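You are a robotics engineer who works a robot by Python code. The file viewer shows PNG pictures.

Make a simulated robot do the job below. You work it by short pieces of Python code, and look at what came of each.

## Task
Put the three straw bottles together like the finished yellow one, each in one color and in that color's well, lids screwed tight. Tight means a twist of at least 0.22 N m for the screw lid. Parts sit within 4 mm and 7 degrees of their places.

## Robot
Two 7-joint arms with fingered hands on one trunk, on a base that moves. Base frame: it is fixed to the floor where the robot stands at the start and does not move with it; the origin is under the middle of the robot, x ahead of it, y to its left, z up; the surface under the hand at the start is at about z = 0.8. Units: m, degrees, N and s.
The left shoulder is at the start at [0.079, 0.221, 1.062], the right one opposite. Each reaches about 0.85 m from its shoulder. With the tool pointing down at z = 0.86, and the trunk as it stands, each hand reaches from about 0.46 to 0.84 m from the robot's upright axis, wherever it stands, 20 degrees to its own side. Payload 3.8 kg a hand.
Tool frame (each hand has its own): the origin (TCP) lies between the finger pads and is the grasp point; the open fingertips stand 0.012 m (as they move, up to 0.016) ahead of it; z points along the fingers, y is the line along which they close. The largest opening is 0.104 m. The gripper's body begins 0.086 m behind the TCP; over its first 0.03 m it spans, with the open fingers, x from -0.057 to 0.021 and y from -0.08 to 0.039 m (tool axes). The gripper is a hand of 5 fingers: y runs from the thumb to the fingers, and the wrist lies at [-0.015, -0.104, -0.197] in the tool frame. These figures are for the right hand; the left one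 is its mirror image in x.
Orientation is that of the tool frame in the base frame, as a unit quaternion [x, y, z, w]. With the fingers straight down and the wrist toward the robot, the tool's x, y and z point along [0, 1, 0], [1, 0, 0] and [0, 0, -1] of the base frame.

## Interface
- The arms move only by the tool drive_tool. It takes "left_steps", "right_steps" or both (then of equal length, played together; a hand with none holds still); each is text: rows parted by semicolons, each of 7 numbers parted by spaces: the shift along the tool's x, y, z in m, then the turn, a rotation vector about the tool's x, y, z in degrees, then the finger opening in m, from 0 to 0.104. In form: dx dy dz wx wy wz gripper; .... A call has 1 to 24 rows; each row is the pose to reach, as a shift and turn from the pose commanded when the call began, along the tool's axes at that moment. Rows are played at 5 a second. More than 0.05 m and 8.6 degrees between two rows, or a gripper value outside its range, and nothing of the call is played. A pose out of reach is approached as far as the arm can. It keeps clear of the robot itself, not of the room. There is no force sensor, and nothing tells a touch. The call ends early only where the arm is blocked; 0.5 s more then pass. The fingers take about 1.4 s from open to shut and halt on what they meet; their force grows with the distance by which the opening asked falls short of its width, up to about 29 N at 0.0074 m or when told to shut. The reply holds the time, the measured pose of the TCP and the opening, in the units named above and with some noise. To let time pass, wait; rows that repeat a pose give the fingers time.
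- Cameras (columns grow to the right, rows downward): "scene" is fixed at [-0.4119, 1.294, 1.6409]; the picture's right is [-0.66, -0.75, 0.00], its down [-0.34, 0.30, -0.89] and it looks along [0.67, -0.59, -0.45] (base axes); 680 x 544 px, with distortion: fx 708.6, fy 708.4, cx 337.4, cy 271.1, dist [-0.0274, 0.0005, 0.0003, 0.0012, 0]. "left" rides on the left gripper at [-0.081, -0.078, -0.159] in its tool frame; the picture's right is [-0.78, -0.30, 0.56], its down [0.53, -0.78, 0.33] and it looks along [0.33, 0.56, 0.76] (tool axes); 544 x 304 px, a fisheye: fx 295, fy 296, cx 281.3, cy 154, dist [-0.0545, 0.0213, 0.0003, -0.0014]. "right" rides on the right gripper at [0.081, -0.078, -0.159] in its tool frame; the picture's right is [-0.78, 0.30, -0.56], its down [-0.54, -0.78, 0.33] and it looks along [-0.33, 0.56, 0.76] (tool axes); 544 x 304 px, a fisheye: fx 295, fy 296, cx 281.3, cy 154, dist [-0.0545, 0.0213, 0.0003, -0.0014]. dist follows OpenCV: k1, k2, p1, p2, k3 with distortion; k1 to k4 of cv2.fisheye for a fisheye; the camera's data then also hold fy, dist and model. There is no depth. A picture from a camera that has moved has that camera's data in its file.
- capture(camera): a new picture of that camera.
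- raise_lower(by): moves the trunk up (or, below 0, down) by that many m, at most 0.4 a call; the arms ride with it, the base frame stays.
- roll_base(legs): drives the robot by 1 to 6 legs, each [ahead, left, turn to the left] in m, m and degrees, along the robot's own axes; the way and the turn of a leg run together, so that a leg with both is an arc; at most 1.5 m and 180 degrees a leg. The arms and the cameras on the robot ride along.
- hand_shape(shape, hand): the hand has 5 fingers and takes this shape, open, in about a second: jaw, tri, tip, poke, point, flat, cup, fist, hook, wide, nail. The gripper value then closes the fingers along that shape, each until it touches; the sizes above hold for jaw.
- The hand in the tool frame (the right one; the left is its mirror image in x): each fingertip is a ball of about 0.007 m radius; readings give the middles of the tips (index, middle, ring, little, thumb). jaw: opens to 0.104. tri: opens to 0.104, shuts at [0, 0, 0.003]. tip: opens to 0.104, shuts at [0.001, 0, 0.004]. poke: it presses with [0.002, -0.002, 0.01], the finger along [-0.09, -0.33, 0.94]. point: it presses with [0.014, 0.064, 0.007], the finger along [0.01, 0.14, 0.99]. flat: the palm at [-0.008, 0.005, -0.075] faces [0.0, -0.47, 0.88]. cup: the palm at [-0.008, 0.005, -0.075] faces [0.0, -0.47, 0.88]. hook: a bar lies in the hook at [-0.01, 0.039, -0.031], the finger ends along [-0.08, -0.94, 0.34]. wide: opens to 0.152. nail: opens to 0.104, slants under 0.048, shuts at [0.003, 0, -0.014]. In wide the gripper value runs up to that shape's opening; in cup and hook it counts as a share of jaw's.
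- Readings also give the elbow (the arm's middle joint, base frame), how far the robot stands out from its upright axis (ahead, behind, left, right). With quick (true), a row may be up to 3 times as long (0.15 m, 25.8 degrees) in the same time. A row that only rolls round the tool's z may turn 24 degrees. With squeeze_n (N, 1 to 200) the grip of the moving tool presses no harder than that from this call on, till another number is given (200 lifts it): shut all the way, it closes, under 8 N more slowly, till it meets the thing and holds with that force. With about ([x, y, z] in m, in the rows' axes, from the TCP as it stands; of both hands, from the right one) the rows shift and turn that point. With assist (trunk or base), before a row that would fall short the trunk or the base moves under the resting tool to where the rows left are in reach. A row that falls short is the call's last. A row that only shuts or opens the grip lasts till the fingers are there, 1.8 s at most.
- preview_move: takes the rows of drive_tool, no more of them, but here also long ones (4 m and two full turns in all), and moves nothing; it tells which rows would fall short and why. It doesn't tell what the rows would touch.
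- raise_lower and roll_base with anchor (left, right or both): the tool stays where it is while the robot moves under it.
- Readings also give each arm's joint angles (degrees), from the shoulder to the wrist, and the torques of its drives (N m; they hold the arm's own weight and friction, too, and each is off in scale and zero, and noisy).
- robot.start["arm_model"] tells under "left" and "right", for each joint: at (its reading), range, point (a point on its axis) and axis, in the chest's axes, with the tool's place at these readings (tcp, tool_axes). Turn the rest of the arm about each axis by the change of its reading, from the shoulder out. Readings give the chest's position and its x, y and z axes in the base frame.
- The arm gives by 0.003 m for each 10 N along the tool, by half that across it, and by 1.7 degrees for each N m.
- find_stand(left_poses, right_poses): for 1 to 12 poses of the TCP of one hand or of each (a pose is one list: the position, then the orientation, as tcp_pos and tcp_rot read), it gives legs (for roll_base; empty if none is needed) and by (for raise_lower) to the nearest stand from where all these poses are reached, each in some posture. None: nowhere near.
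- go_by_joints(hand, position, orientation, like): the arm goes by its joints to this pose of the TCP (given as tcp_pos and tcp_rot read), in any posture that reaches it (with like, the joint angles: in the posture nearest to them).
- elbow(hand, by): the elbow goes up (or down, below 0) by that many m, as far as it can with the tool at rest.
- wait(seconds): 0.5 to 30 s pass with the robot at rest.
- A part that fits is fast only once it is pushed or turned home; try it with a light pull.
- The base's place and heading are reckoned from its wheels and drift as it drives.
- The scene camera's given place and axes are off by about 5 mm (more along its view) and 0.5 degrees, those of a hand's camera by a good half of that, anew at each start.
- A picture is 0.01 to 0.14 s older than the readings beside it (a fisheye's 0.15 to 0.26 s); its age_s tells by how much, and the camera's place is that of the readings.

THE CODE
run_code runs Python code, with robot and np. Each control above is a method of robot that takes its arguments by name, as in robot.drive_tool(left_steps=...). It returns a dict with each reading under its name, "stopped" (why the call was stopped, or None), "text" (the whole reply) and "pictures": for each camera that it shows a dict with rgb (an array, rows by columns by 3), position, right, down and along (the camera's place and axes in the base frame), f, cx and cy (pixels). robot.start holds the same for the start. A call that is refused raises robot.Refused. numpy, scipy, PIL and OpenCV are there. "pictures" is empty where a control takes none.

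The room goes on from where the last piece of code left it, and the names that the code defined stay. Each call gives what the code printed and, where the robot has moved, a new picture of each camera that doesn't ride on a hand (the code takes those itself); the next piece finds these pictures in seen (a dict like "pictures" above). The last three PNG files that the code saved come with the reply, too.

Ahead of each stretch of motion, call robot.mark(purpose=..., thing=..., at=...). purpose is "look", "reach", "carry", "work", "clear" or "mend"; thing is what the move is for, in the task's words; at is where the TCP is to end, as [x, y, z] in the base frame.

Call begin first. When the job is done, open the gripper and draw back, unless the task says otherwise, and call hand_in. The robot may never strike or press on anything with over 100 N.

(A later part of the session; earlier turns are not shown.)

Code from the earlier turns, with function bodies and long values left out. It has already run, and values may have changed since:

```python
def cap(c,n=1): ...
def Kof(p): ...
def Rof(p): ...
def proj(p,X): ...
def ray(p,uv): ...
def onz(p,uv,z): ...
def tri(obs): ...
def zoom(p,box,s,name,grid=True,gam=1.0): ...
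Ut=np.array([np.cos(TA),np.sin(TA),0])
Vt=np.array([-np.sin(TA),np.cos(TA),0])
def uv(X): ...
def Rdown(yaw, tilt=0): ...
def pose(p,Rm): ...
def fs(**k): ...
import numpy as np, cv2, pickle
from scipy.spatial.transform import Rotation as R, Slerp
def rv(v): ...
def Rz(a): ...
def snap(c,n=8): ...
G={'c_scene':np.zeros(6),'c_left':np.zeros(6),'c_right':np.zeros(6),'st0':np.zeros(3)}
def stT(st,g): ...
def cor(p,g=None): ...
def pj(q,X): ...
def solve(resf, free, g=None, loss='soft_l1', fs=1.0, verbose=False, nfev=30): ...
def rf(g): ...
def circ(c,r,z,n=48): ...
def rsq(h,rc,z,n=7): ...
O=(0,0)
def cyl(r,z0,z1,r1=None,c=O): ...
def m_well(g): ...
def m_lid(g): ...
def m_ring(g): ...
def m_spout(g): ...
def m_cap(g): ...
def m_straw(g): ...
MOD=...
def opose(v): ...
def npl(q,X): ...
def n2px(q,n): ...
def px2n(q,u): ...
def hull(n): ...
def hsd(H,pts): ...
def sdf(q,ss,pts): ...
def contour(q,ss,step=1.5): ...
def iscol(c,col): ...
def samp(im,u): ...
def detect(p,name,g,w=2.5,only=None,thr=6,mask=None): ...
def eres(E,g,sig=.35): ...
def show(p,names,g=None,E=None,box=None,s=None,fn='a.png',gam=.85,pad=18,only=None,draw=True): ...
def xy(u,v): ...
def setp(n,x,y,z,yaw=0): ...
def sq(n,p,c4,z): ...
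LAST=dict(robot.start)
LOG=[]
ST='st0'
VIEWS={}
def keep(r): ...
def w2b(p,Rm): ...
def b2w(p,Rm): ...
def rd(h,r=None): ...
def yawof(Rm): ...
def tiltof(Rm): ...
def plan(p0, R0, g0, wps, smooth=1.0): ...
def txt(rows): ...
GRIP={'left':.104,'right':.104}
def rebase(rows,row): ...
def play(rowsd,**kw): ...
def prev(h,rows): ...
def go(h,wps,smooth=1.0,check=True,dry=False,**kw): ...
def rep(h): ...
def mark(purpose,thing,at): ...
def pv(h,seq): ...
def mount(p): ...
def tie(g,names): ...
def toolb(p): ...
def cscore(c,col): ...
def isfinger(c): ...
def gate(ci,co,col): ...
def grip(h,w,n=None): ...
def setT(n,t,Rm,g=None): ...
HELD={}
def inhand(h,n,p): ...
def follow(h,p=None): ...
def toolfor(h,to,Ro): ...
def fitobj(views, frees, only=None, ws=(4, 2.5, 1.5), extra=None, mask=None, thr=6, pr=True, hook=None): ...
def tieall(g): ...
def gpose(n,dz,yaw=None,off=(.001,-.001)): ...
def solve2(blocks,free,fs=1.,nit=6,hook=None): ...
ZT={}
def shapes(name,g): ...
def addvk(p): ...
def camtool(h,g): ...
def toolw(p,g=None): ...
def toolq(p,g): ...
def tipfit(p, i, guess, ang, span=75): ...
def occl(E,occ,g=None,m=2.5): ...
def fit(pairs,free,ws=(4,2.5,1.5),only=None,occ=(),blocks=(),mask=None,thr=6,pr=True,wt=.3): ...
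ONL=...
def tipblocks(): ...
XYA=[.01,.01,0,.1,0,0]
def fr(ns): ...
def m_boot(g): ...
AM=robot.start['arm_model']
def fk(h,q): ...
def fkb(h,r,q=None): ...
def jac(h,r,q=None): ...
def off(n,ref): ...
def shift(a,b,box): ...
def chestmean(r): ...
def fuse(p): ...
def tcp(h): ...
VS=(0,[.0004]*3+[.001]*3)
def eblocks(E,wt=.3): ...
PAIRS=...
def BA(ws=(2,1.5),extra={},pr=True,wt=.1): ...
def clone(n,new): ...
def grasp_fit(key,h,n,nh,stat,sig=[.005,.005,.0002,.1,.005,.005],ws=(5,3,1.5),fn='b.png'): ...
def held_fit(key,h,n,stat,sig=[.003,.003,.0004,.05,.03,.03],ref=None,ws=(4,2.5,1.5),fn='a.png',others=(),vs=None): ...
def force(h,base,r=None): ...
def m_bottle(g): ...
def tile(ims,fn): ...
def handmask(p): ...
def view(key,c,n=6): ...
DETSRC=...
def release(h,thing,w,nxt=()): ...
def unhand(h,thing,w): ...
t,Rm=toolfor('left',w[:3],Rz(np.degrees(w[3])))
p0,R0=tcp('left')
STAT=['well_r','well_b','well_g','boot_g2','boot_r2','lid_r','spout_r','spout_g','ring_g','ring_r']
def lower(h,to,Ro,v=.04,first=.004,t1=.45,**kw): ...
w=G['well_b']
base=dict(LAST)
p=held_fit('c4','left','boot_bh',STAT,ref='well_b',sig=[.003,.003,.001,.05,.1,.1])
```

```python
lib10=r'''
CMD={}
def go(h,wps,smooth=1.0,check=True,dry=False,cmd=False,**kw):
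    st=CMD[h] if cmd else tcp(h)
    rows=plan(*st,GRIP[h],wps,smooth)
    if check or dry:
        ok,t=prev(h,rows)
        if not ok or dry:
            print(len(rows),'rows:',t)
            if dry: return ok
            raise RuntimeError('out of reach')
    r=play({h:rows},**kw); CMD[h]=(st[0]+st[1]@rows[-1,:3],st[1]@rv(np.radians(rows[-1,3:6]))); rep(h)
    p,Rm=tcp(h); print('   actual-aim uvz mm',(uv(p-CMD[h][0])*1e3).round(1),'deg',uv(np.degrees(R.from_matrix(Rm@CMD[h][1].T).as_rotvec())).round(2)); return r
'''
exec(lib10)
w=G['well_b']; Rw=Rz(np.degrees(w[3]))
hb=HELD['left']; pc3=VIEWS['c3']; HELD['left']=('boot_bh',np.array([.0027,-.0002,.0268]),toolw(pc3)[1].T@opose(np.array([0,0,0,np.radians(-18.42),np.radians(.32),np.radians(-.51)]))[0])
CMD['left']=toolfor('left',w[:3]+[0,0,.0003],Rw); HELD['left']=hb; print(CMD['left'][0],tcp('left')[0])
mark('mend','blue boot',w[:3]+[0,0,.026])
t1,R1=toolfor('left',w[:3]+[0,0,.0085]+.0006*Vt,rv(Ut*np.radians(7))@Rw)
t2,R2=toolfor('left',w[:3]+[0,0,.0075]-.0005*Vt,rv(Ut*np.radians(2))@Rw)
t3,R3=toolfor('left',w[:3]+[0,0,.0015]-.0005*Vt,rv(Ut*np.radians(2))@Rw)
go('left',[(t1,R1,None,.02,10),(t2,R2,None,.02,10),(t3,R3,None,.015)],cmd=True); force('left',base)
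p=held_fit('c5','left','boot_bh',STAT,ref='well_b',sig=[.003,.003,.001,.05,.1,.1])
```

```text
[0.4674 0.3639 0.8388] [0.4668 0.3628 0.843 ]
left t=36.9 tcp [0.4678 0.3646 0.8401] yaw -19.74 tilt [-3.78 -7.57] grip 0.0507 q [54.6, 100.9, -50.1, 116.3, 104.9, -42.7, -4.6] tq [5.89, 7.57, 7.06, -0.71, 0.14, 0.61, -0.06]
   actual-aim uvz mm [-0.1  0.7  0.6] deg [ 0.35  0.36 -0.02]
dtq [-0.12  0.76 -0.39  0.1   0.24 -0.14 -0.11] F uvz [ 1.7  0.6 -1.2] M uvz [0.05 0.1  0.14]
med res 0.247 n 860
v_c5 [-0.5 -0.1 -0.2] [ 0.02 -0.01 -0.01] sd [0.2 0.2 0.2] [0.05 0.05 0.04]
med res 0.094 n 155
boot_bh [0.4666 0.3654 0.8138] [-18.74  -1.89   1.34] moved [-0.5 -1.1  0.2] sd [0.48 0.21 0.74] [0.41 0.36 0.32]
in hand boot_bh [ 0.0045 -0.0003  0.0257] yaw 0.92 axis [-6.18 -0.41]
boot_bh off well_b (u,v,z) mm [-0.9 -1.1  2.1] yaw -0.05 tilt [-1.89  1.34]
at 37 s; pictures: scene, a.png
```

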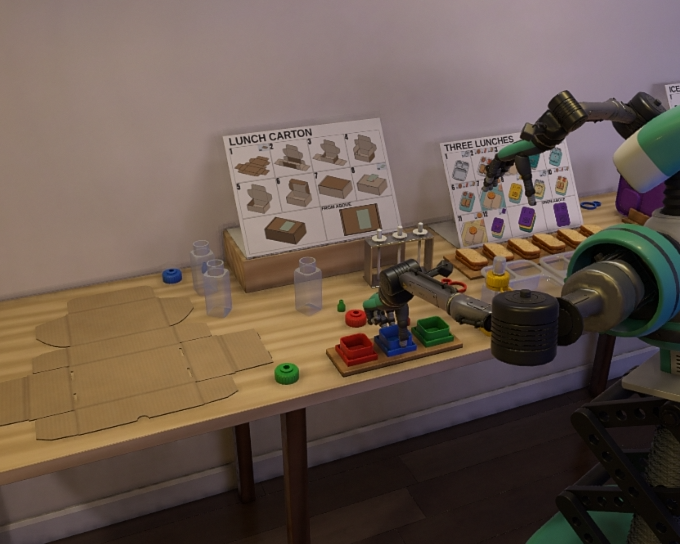

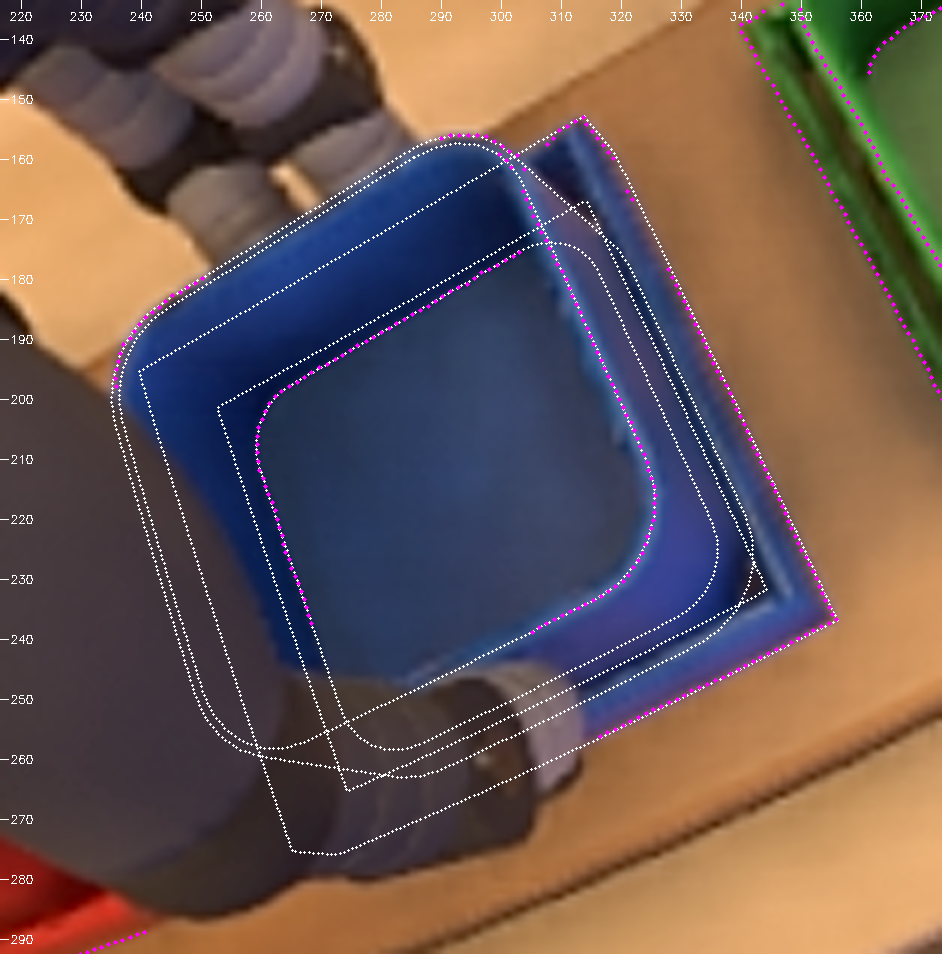

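```python
lib11=r'''
def iksim(h,poses,r=None,q=None):
    r=r or LAST; q=np.array(r[h+'_joint angles'] if q is None else q,float); out=[]; lim=np.array(AM[h]['range'])
    p0,R0=fkb(h,r,r[h+'_joint angles'])[:2]
    for t,Rm in poses:
        t,Rm=w2b(t,Rm)
        for it in range(12):
            p,Rq,ax,pt=fkb(h,r,q); e=np.r_[t-p,R.from_matrix(Rm@Rq.T).as_rotvec()]
            if np.linalg.norm(e)<5e-4: break
            J=np.vstack([np.cross(ax,p-pt).T,ax.T]); W=np.array([1,1,.5,1,1.5,1.5,1.5])
            d=W*((J*W).T@np.linalg.solve((J*W)@(J*W).T+2e-4*np.eye(6),e)); q=np.clip(q+np.degrees(d*min(1,.3/abs(d).max())),lim[:,0],lim[:,1])
        out.append((q.copy(),pt,np.linalg.norm(e[:3])))
    return out
def handballs(h,w):
    s=1 if h=='left' else -1; B=[]; y=w/2+.007
    def seg(n,a,b,ra,rb,k=4):
        for f in np.linspace(0,1,k): B.append((n,(np.array(a)*(1-f)+np.array(b)*f)*[s,1,1],ra*(1-f)+rb*f))
    ky=.034+.3*y
    for x in(-.008,.009):
        seg('finger',(x,y+.004,-.008),(x-.004,ky+.008,-.04),.008,.010); seg('finger',(x-.004,ky+.008,-.04),(x-.003,.028,-.085),.010,.012)
    for x in(.027,.044): seg('curl',(x,.032,-.037),(x,.025,-.085),.010,.013); seg('curl',(x,.032,-.037),(x-.004,-.007,-.056),.009,.008)
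    seg('thumb',(0,-y-.003,-.008),(0,-.03-.35*y,-.05),.009,.016); seg('thumb',(0,-.03-.35*y,-.05),(.002,-.04,-.09),.016,.023)
    for x in(0,.036): seg('palm',(x,.018,-.095),(x,-.058,-.115),.021,.022)
    seg('wrist',(.015,-.05,-.13),(.015,-.104,-.197),.04,.043)
    seg('cam',(0,-.085,-.165),(-.075,-.083,-.168),.009,.009); B.append(('cam',np.array([-.085*s,-.084,-.168]),.022))
    return B
OBS={}
def obs(n,x,y,r,z): OBS[n]=(x,y,r,z)
def clearance(h,st,rows,skip=(),lim=.03,r=None,q=None):
    rr=np.vstack([np.r_[np.zeros(6),rows[0,6]],rows]); poses=[(st[0]+st[1]@x[:3],st[1]@rv(np.radians(x[3:6]))) for x in rr]
    sim=iksim(h,poses,r,q); A,tt=stT(ST,G); res={}
    for i,((t,Rm),(q,pt,err)) in enumerate(zip(poses,sim)):
        pt=pt@A.T+tt; B=[(n,t+Rm@c,r_) for n,c,r_ in handballs(h,max(rr[i,6],0.02))]
        B+=[('forearm',pt[3]+(pt[5]-pt[3])*f,.036) for f in np.linspace(0,1,10)]+[('elbow',pt[3],.072)]+[('upper',pt[1]+(pt[3]-pt[1])*f,.05) for f in np.linspace(0,1,6)]
        C=np.array([b[1] for b in B]); rad=np.array([b[2] for b in B])
        for n,(x,y,r_,z) in OBS.items():
            if any(n.startswith(s) for s in skip): continue
            d=np.hypot(np.maximum(np.hypot(C[:,0]-x,C[:,1]-y)-r_,0),np.maximum(C[:,2]-z,0))-rad; j=d.argmin()
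            if n not in res or d[j]<res[n][0]: res[n]=(d[j],B[j][0],i)
    print('   clear:',{n:(round(v[0]*1e3),v[1],v[2]) for n,v in res.items() if v[0]<lim},'elbow end',(sim[-1][1][3]).round(3),'q',sim[-1][0].round(0),'ikerr %.4f'%max(s[2] for s in sim))
    return min([v[0] for v in res.values()]+[1]),sim[-1][0]
def go(h,wps,smooth=1.0,check=True,dry=False,cmd=False,skip=(),minc=.003,start=None,**kw):
    st=start or (CMD[h] if cmd else tcp(h))
    rows=plan(*st,GRIP[h],wps,smooth)
    if check or dry:
        c,q=clearance(h,st,rows,skip); ok,t=prev(h,rows)
        if not ok or dry or c<minc:
            print(len(rows),'rows:',t)
            if dry: return ok
            raise RuntimeError('out of reach or too close')
    r=play({h:rows},**kw); CMD[h]=(st[0]+st[1]@rows[-1,:3],st[1]@rv(np.radians(rows[-1,3:6]))); rep(h)
    p,Rm=tcp(h); print('   actual-aim uvz mm',(uv(p-CMD[h][0])*1e3).round(1),'deg',uv(np.degrees(R.from_matrix(Rm@CMD[h][1].T).as_rotvec())).round(2),'elbow',LAST[h+'_elbow']); return r
def XYZ(u,v,z): return u*Ut+v*Vt+[0,0,z]
'''
exec(lib11)
yb=tri([(cor(VIEWS['0left']),np.array((462.9,24))),(cor(VIEWS['0right']),np.array((137.2,228.2)))])[0]; print('yellow',yb)
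obs('yel_cap',*yb[:2],.014,.98); obs('yel_lid',*yb[:2],.031,.942); obs('yel_loop',*(yb[:2]-.035*Ut[:2]),.014,.917)
for i,(us,ur) in enumerate([((379,229.5),(234,30.5)),((399.7,226),(253.6,54.8)),((420.2,222.7),(276.1,81))]):
    X=tri([(cor(VIEWS['0scene']),np.array(us)),(cor(VIEWS['0right']),np.array(ur))])[0]; print(X,uv(X)); setp('straw_%d'%(i+1),X[0],X[1],.921); obs('straw_%d'%(i+1),*X[:2],.008,.945)
for i,v in enumerate(np.arange(.27,.41,.027)): obs('rack%d'%i,*XYZ(.623,v,0)[:2],.028,.925)
for i,v in enumerate(np.arange(.30,.70,.04)): obs('box%d'%i,*XYZ(.73,v,0)[:2],.032,.89); obs('boxb%d'%i,*XYZ(.79,v,0)[:2],.032,1.05); obs('boxc%d'%i,*XYZ(.755,v,0)[:2],.032,.96)
obs('bottle_1',*G['bottle_1'][:2],.03,.929)
unhand('left','blue boot',.074)
p=view('c6','left'); G['boot_b2']=G['well_b'].copy(); ZT['boot_b2']='zb'
E=fit([(p,STAT+['boot_b2'])],{p['vk']:VS,**fr(['boot_b2'])},wt=.1); off('boot_b2','well_b'); PAIRS.append((p,STAT+['boot_b2']))
im=show(p,['boot_b2','well_b','boot_g2','well_g'],E=E)
t,Rm=gpose('bottle_1',.096,off=(.0,-.002)); p0,R0=tcp('left')
wps=[(p0+[0,0,.07],Rdown(-15),None,.18),(t+[-.09,-.01,.07],Rm,.076,.22),(t+[0,0,.062],Rm,None,.15),(t+[0,0,.02],Rm,None,.12),(t,Rm,None,.07)]
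go('left',wps,dry=True,skip=['bottle_1'])
```

```text
yellow [0.3817 0.1412 0.9771]
[0.7172 0.1727 0.9426] [0.6253 0.3913 0.9426]
[0.6948 0.1232 0.9444] [0.6198 0.3373 0.9444]
[0.6752 0.071  0.945 ] [0.6178 0.2816 0.945 ]
med res 0.207 n 1063
v_c6 [-0.3  0.3 -0.5] [0.05 0.01 0.03] sd [0.1 0.2 0.2] [0.04 0.04 0.03]
boot_b2 [0.4675 0.366  0.8117] [-19.   0.   0.] moved [-0.4 -0.2  0. ] sd [0.11 0.12 0.  ] [0.39 0.   0.  ]
boot_b2 off well_b (u,v,z) mm [-0.3 -0.3  0. ] yaw -0.3 tilt [0. 0.]
   clear: {} elbow end [0.305 0.4   1.006] q [ 85.  42. -44.  58.  52. -72.  11.] ikerr 0.0003
15 rows: every row is in reach
at 38 s; pictures: scene, a.png
```

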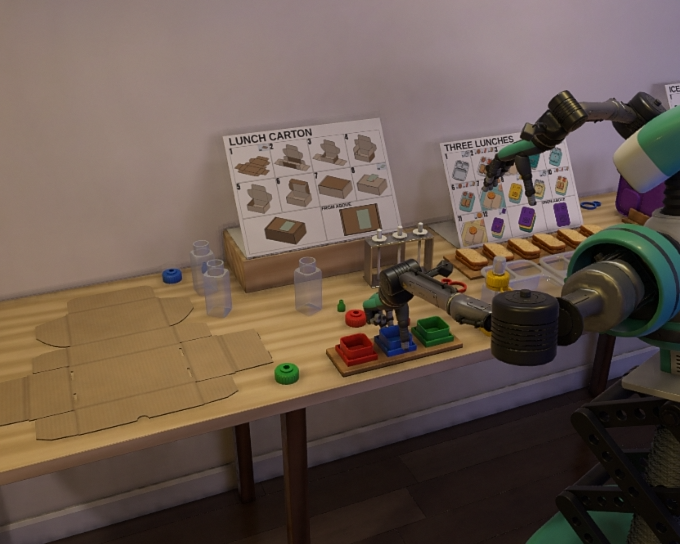

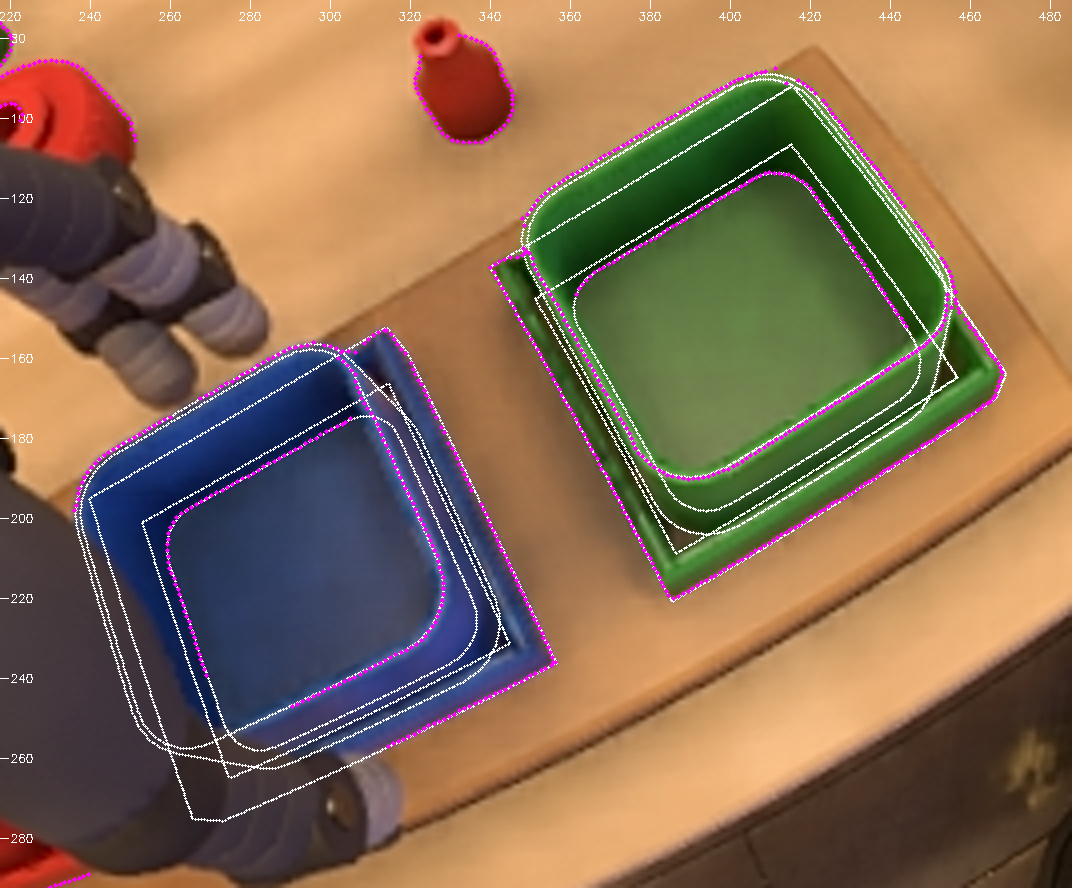

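```python
mark('reach','bottle',t)
go('left',wps,skip=['bottle_1'])
p=view('d1','left')
E=fit([(p,['lid_r','spout_g','spout_r','ring_g','ring_r'])],{p['vk']:VS},wt=.05,ws=(2.5,1.5))
G['bottle_1x']=G['bottle_1'].copy()
E+=fit([(p,['bottle_1x'])],{'bottle_1x':(None,XYA)},wt=.1,thr=4,ws=(3,2,1.5)); inhand('left','bottle_1x',p)
im=show(p,['bottle_1x'],E=E); zoom(p,(0,0,544,304),3,'b.png')
```

```text
clear: {} elbow end [0.305 0.4   1.006] q [ 85.  42. -44.  58.  52. -72.  11.] ikerr 0.0003
left t=41.9 tcp [0.7287 0.3948 0.9   ] yaw 5.92 tilt [ 0.05 -0.31] grip 0.0757 q [84.8, 41.4, -42.8, 57.4, 51.6, -72.4, 10.4] tq [17.26, 2.9, 5.17, 3.79, -0.15, 0.77, 0.03]
   actual-aim uvz mm [0.4 1.  3.5] deg [-0.28 -0.15 -0.11] elbow [0.3029, 0.3976, 1.0055]
med res 0.125 n 65
v_d1 [-0.3  0.2  0. ] [ 0.03  0.01 -0.02] sd [0.3 0.3 0.4] [0.05 0.05 0.06]
med res 0.311 n 219
bottle_1x [0.7254 0.394  0.8005] [4.7 0.  0. ] moved [-0.6  0.2  0. ] sd [0.11 0.13 0.  ] [0.85 0.   0.  ]
in hand bottle_1x [-0.0003 -0.003   0.0995] yaw -1.22 axis [-0.29 -0.  ]
at 42 s; pictures: scene, a.png, b.png
```

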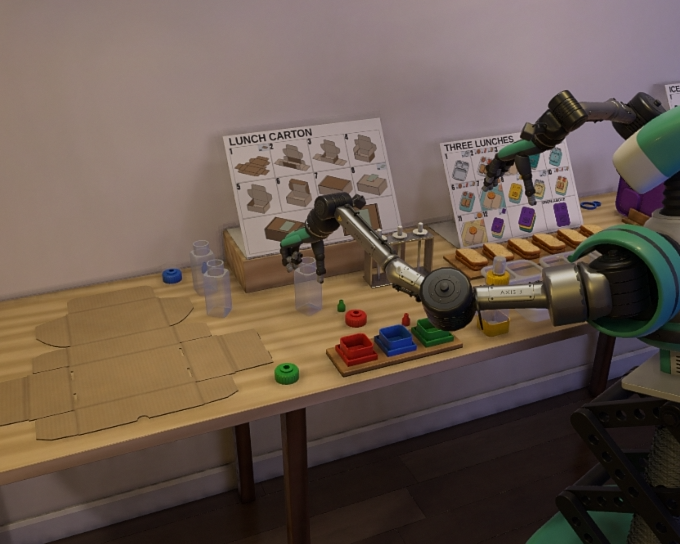

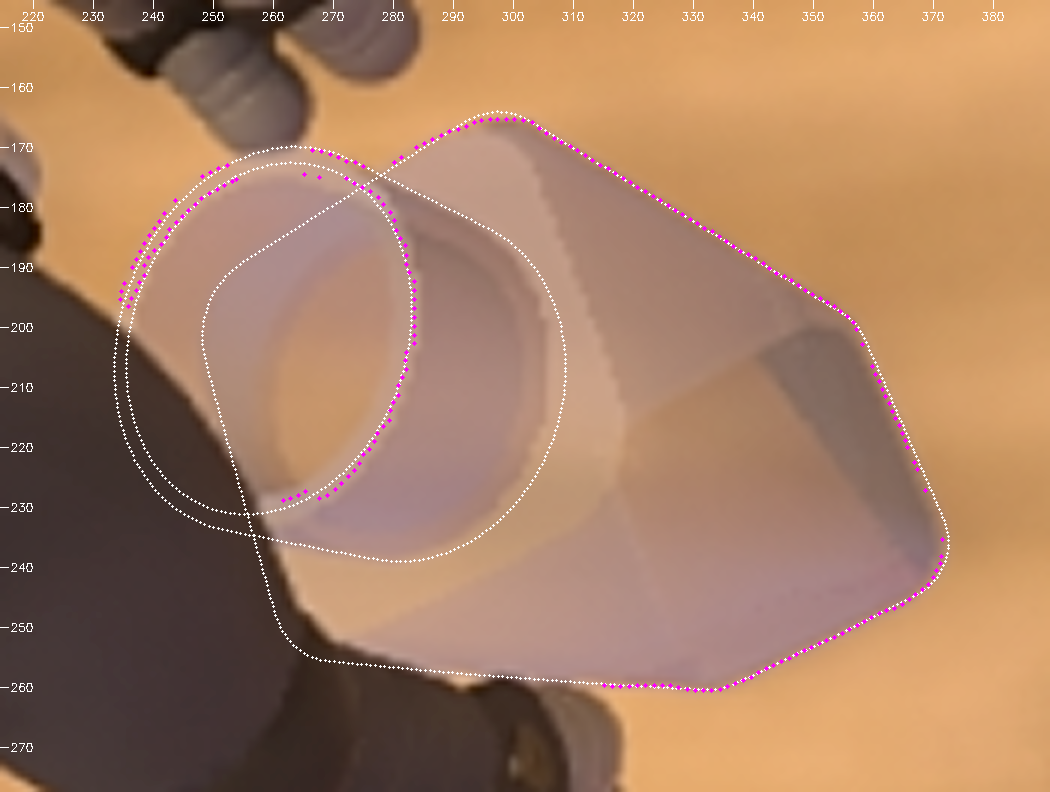

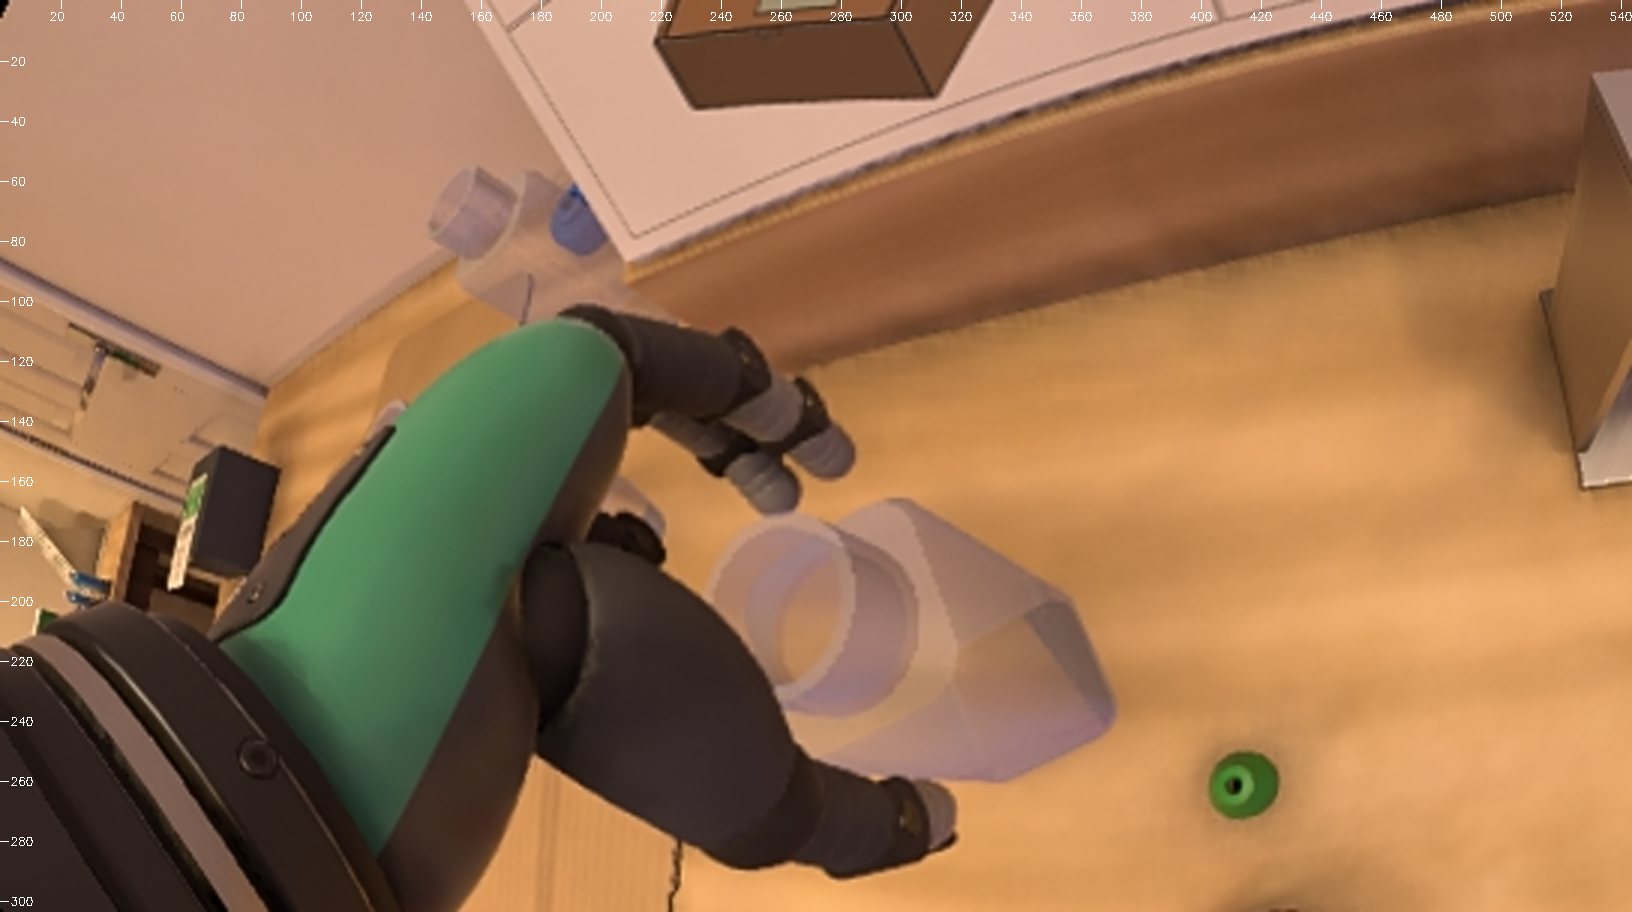

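```python
print(toolw(VIEWS['c5'])[0],toolw(VIEWS['c6'])[0],LAST['chest position'],LOG[-2]['chest position'],LAST['left_tcp_pos'],LAST['trunk travel left (down, up)'])
def m_bottle(g):
    w,rc,h,rn,hn,rm=g['d_bottle']
    return [('out',[np.vstack([rsq(w,rc,0),rsq(w,rc,h)])],0),('mouth',[circ(O,rm,hn)],0),('neck',[cyl(rn,h,hn)],0),('top',[rsq(w,rc,h)],0),('nbase',[circ(O,rn,h)],0)]
MOD['bottle']=m_bottle
DETSRC=DETSRC.replace("        if mask is not None:","""        if sn in('top','nbase'):
            Cc=q['position']-np.mean(ss[0],0); cn=npl(q,np.mean(ss[0],0)[None]+np.array([Cc[0],Cc[1],0])*.02)-npl(q,np.mean(ss[0],0)[None]); ok&=nn@cn[0]/np.linalg.norm(cn)>.2
        if mask is not None:""")
exec(DETSRC)
ONL['bottle']=['out','mouth','neck','top','nbase']
G['d_bottle']=np.array([.0248,.0095,.1035,.018,.128,.0168])
E=fit([(VIEWS[k],['bottle_1']) for k in ['a1','a2','0scene','0left','d1','b5']],{'d_bottle':(None,.002),**fr(['bottle_1']),'v_d1':VS},ws=(2.5,2,1.5),wt=.1,thr=4)
ims=[show(VIEWS[k],['bottle_1'],E=E,fn=None,s=s,pad=10) for k,s in [('a1',6),('d1',6)]]; tile(ims,'a.png')
inhand('left','bottle_1',VIEWS['d1'])
```

```text
[0.4672 0.3645 0.8399] [0.4674 0.365  0.8395] [0.0414, 0.0003, 1.0716] [0.0411, -0.0006, 1.0712] [0.7296, 0.395, 0.8993] [-0.15, 0.306]
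med res 0.226 n 1645
d_bottle [0.0243 0.0059 0.1043 0.0191 0.1279 0.0175] [0.0001 0.0005 0.0001 0.0001 0.0001 0.0001]
bottle_1 [0.7256 0.3939 0.8005] [6.55 0.   0.  ] moved [-0.4  0.1  0. ] sd [0.19 0.06 0.  ] [0.31 0.   0.  ]
v_d1 [-0.1  0.  -0.1] [ 0.02  0.01 -0.01] sd [0.2 0.2 0.3] [0.05 0.05 0.06]
in hand bottle_1 [-0.0002 -0.003   0.0993] yaw 0.62 axis [-0.3  0. ]
at 42 s; pictures: a.png
```

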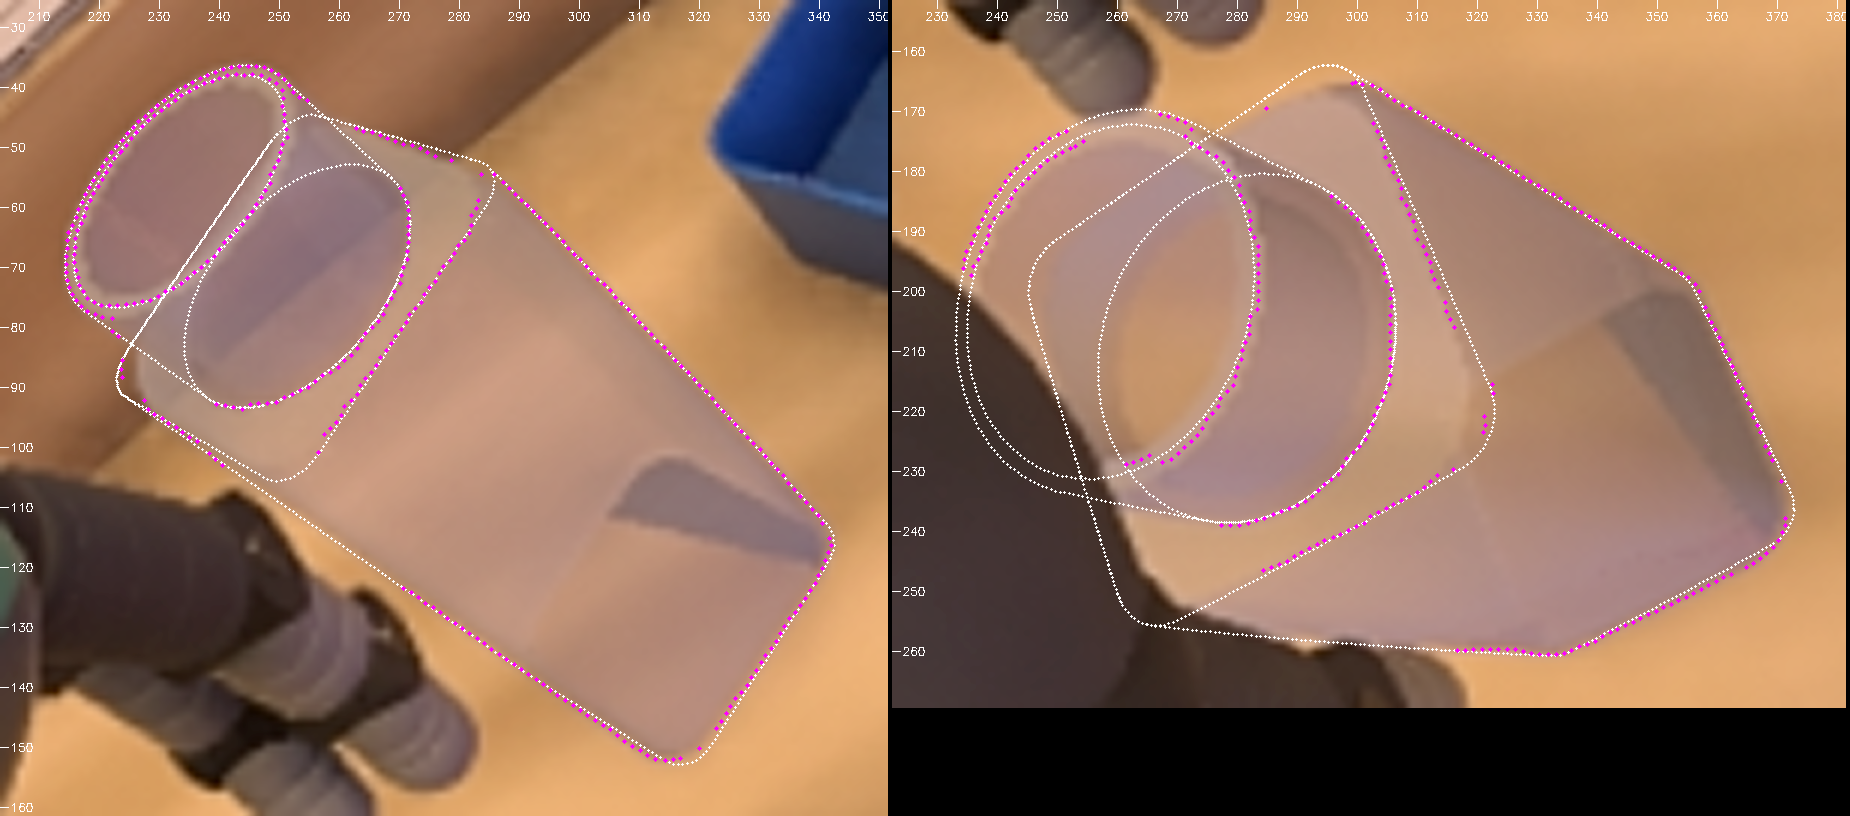

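```python
def m_bottle(g):
    w,rc,h,rn,hn,rm,wt_,rct,ht,zc=g['d_bottle']
    return [('out',[np.vstack([rsq(w-zc,rc,0),rsq(w,rc,zc),rsq(w,rc,h),rsq(wt_,rct,ht)])],0),('mouth',[circ(O,rm,hn)],0),('neck',[cyl(rn,ht,hn)],0),('top',[rsq(wt_,rct,ht)],0),('nbase',[circ(O,rn,ht)],0)]
MOD['bottle']=m_bottle
G['d_bottle']=np.array([.025,.009,.100,.0187,.128,.0172,.0235,.009,.104,.001])
E=fit([(VIEWS[k],['bottle_1']) for k in ['a1','a2','0scene','0left','d1','b5']],{'d_bottle':(None,.002),**fr(['bottle_1']),'v_d1':VS},ws=(2.5,2,1.5),wt=.1,thr=4)
ims=[show(VIEWS[k],['bottle_1'],E=E,fn=None,s=s,pad=10) for k,s in [('a1',6),('d1',6)]]; tile(ims,'a.png')
p0,R0=tcp('left'); mark('reach','bottle',p0-[0,0,.0045])
go('left',[(p0+R0@[0,-.001,.0045],None,.066,.015)],skip=['bottle_1'])
grip('left',0,25)
p=grasp_fit('d2','left','bottle_1','bottle_r',['spout_g'],sig=[.004,.004,.0002,.05,.01,.01],ws=(4,2.5,1.5))
```

```text
med res 0.154 n 1728
d_bottle [0.025  0.0084 0.0992 0.019  0.128  0.0176 0.0236 0.0109 0.1041 0.0013] [0.0001 0.0005 0.0007 0.0001 0.0001 0.0001 0.0001 0.0005 0.0001 0.0003]
bottle_1 [0.7254 0.3937 0.8005] [4.4 0.  0. ] moved [-0.2 -0.1  0. ] sd [0.23 0.05 0.  ] [0.23 0.   0.  ]
v_d1 [-0.2 -0.1 -0.1] [ 0.02 -0.03  0.  ] sd [0.2 0.2 0.3] [0.05 0.05 0.05]
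   clear: {} elbow end [0.305 0.4   1.003] q [ 84.  42. -43.  58.  52. -72.  11.] ikerr 0.0003
left t=43.3 tcp [0.7267 0.3945 0.8953] yaw 6.00 tilt [ 0.04 -0.25] grip 0.068 q [84.0, 41.8, -42.7, 58.2, 51.6, -72.1, 10.8] tq [17.94, 1.9, 5.33, 3.89, -0.12, 0.77, -0.01]
   actual-aim uvz mm [-0.7 -0.3 -0.1] deg [0.08 0.01 0.08] elbow [0.3028, 0.4019, 1.0011]
left t=45.4 tcp [0.7268 0.3945 0.8952] yaw 5.99 tilt [ 0.05 -0.25] grip 0.0382 q [84.0, 41.8, -42.7, 58.2, 51.6, -72.1, 10.8] tq [17.72, 2.82, 5.24, 3.93, -0.11, 0.78, 0.02]
[[-0.0078, 0.0255, 0.0042], [0.0085, 0.0265, 0.0043], [0.0249, -0.0071, -0.0623], [0.036, -0.0069, -0.068], [-0.0004, -0.033, 0.003]]
med res 0.123 n 66
v_d2 [-0.1 -0.1 -0. ] [ 0.01 -0.01  0.  ] sd [0.3 0.3 0.4] [0.05 0.05 0.06]
med res 0.193 n 297
bottle_r [0.7243 0.3933 0.8005] [ 5.3  -0.8   0.13] moved [-1.2 -0.5  0. ] sd [0.19 0.18 0.19] [0.53 0.11 0.12]
in hand bottle_r [-0.0004 -0.0025  0.0946] yaw -0.7 axis [0.52 0.22]
at 45 s; pictures: scene, a.png, b.png
```

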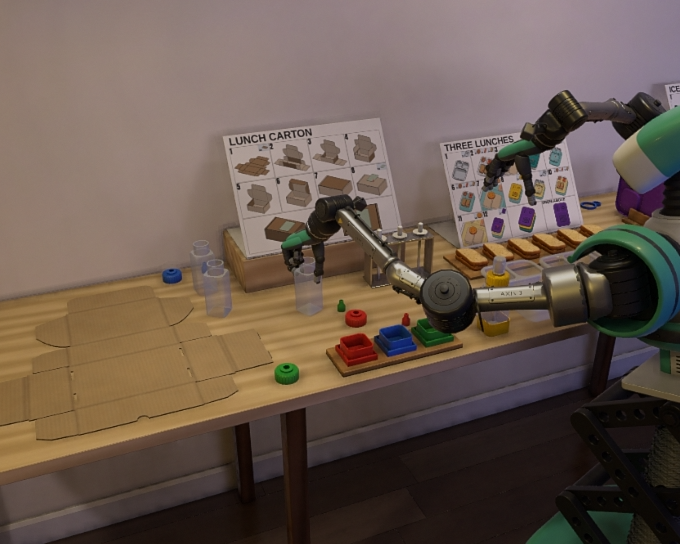

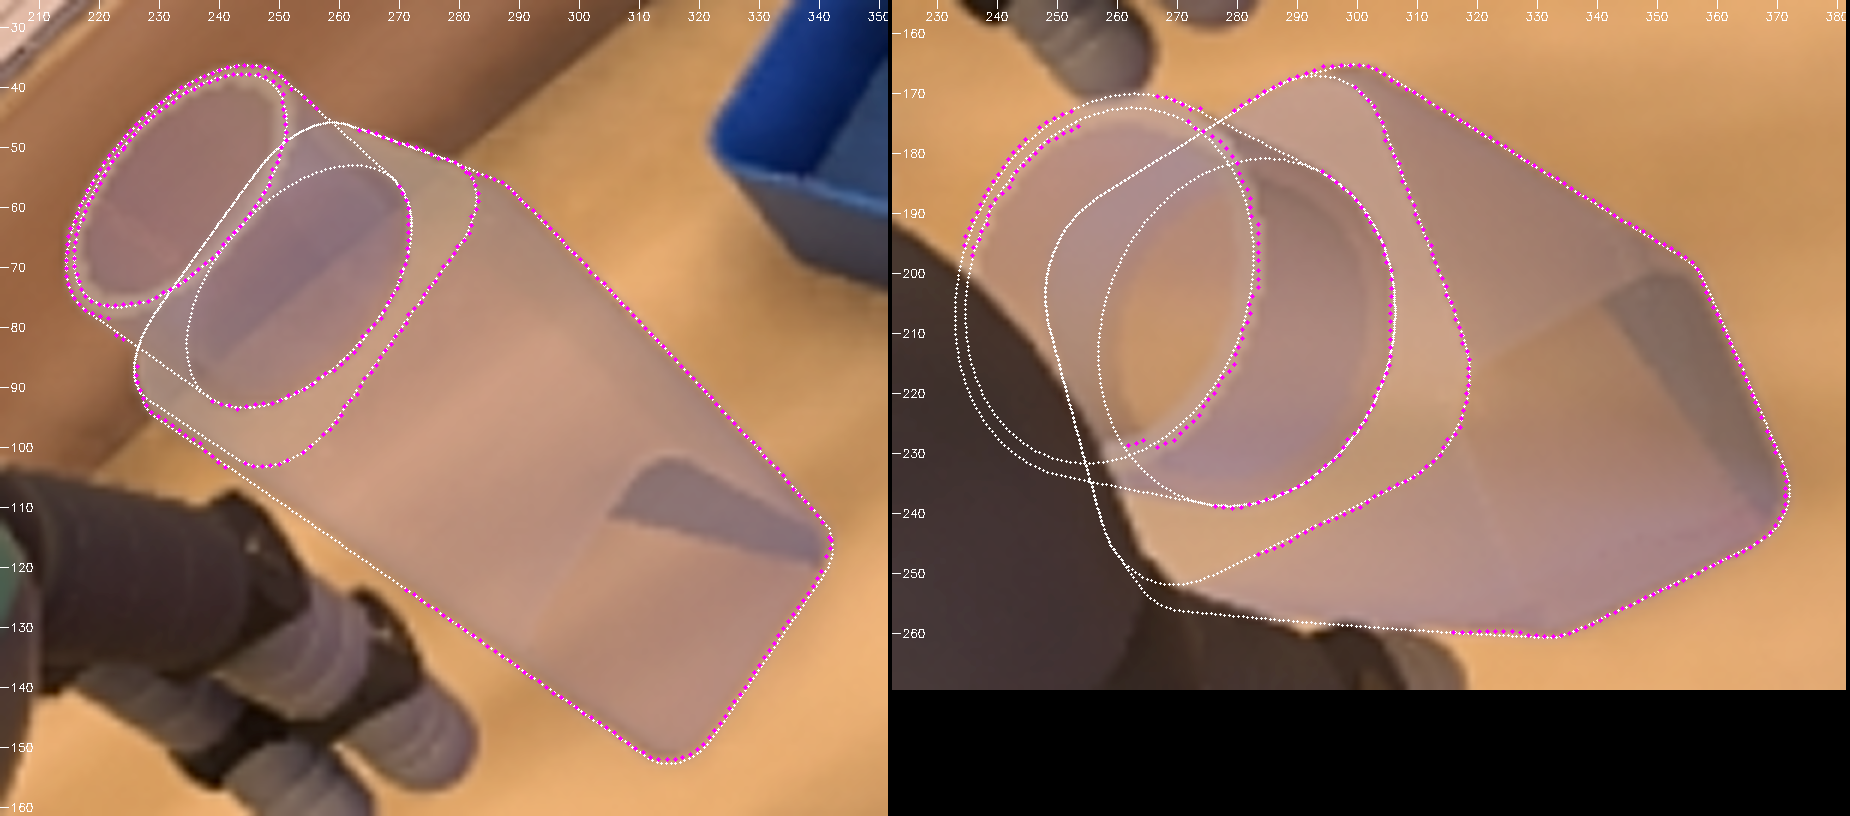

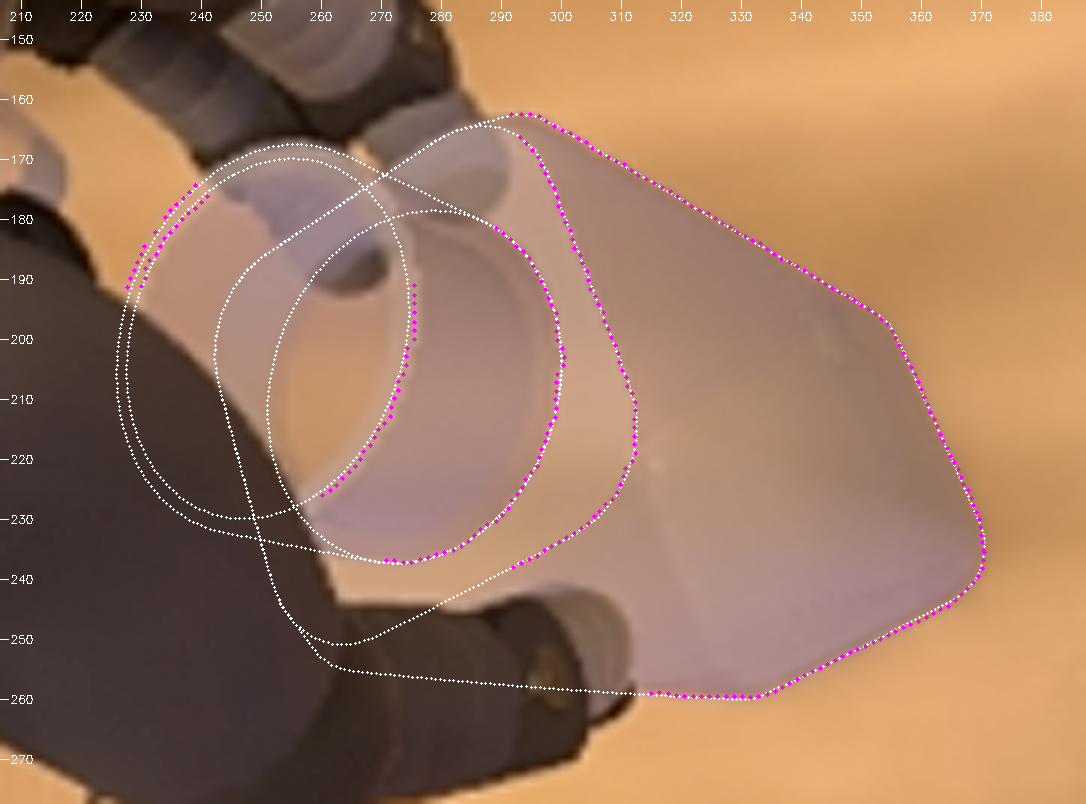

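```python
del OBS['bottle_1']
ZF=.0036  # boot floor
b=G['boot_r2']; Rb=Rz(np.degrees(b[3])); t,Rm=toolfor('left',b[:3]+[0,0,ZF],Rb); p0,R0=tcp('left')
mark('carry','bottle',t)
go('left',[(p0+[0,0,.06],None,None,.14),(t+[0.012,-0.003,.055],Rm,None,.2),(t+[0,0,.034],Rm,None,.07)])
STAT=['well_r','well_b','well_g','boot_g2','boot_r2','boot_b2','lid_r','spout_r','spout_g','ring_g','ring_r']
p=held_fit('d3','left','bottle_r',STAT,ref='boot_r2',sig=[.003,.003,.0003,.05,.03,.03])
```

```text
clear: {} elbow end [0.078 0.513 1.093] q [ 64.  98. -41. 104. 103. -61. -11.] ikerr 0.0004
left t=48.1 tcp [0.499  0.4497 0.9444] yaw -17.53 tilt [0.32 0.55] grip 0.0378 q [56.6, 99.5, -34.6, 103.9, 104.5, -59.5, -10.6] tq [6.6, 8.25, 7.91, -1.04, 0.18, 0.81, 0.01]
   actual-aim uvz mm [-0.3 -0.2  0.5] deg [0.1  0.08 0.36] elbow [0.076, 0.5113, 1.0981]
med res 0.224 n 1375
v_d3 [ 0.2 -0.1 -1.1] [ 0.06 -0.02 -0.03] sd [0.2 0.2 0.3] [0.04 0.04 0.04]
med res 0.177 n 298
bottle_r [0.4967 0.45   0.8487] [-18.29  -0.47   0.27] moved [-0.3 -1.1 -0. ] sd [0.2  0.17 0.26] [0.52 0.11 0.12]
in hand bottle_r [-0.0016 -0.0025  0.0946] yaw -0.76 axis [1.17 0.2 ]
bottle_r off boot_r2 (u,v,z) mm [-0.4 -1.1 37. ] yaw 0.3 tilt [-0.47  0.27]
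at 48 s; pictures: scene, a.png
```

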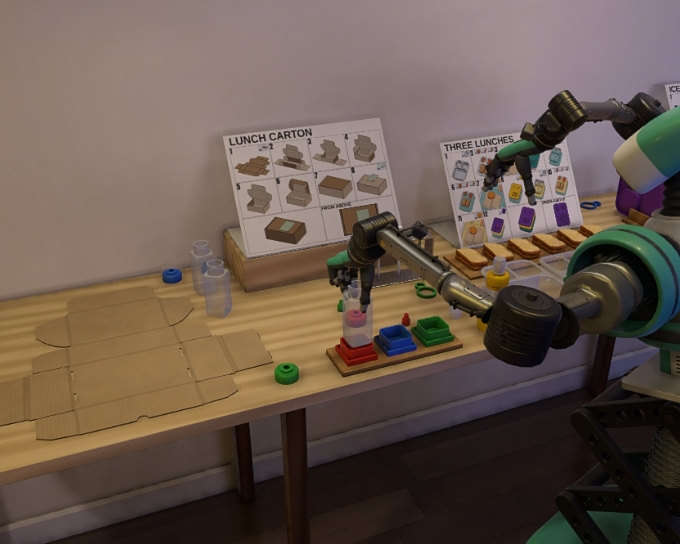

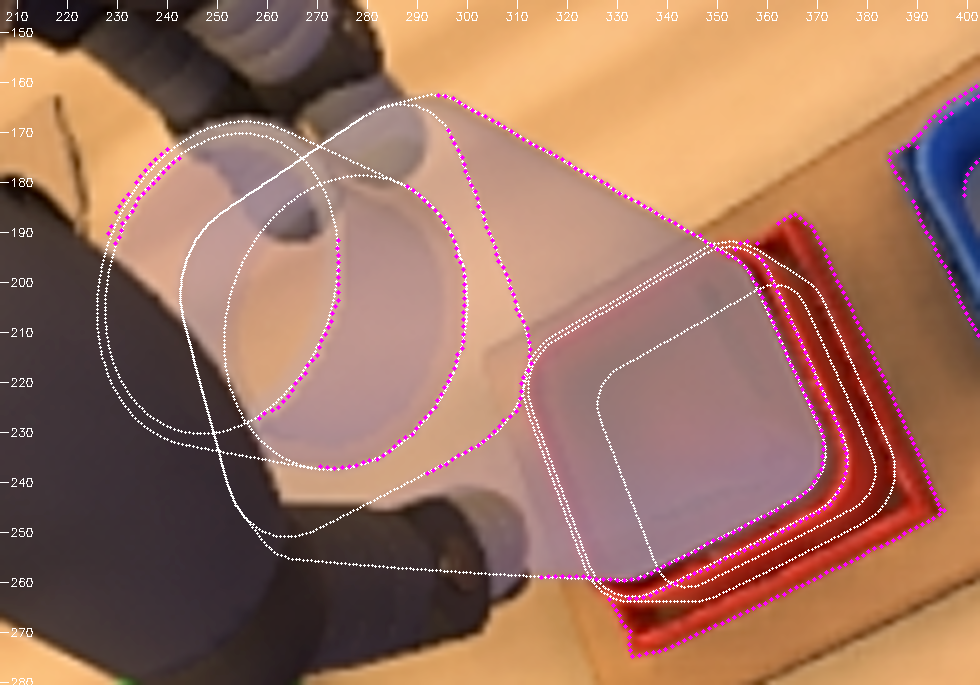

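```python
s=view('sd3','scene',16); rr=view('rd3','right',8); del rr['hm']
E=fit([(rr,['well_b','well_g','boot_g2','boot_b2','lid_r','spout_r','ring_g','ring_r','spout_g'])],{rr['vk']:VS},wt=.05,ws=(3,1.5))
keepb=G['bottle_r'].copy()
E=fit([(s,['bottle_r'])],{'bottle_r':(None,[.003,.003,0,0,0,0])},wt=.1,only={'bottle':['out']},ws=(1.5,1),thr=3,mask=lambda u,sn:u[:,1]>312); off('bottle_r','boot_r2')
G['bottle_r']=keepb
tile([show(s,['bottle_r','boot_r2'],E=E,fn=None,s=10,pad=8),show(rr,['bottle_r','boot_r2'],fn=None,s=8,pad=8)],'a.png')
tile([zoom(VIEWS['d3'],(300,170,410,285),8,None,gam=.8),zoom(VIEWS['d2'],(300,170,410,285),8,None,gam=.8)],'b.png')
```

```text
med res 0.230 n 1109
v_rd3 [ 0.  -0.1 -0.6] [ 0.02 -0.01  0.07] sd [0.3 0.3 0.3] [0.04 0.04 0.04]
med res 0.093 n 56
bottle_r [0.4961 0.4483 0.8487] [-18.29  -0.47   0.27] moved [-0.6 -1.6  0. ] sd [0.78 0.71 0.  ] [0. 0. 0.]
bottle_r off boot_r2 (u,v,z) mm [-0.5 -2.9 37. ] yaw 0.3 tilt [-0.47  0.27]
at 48 s; pictures: a.png, b.png
```

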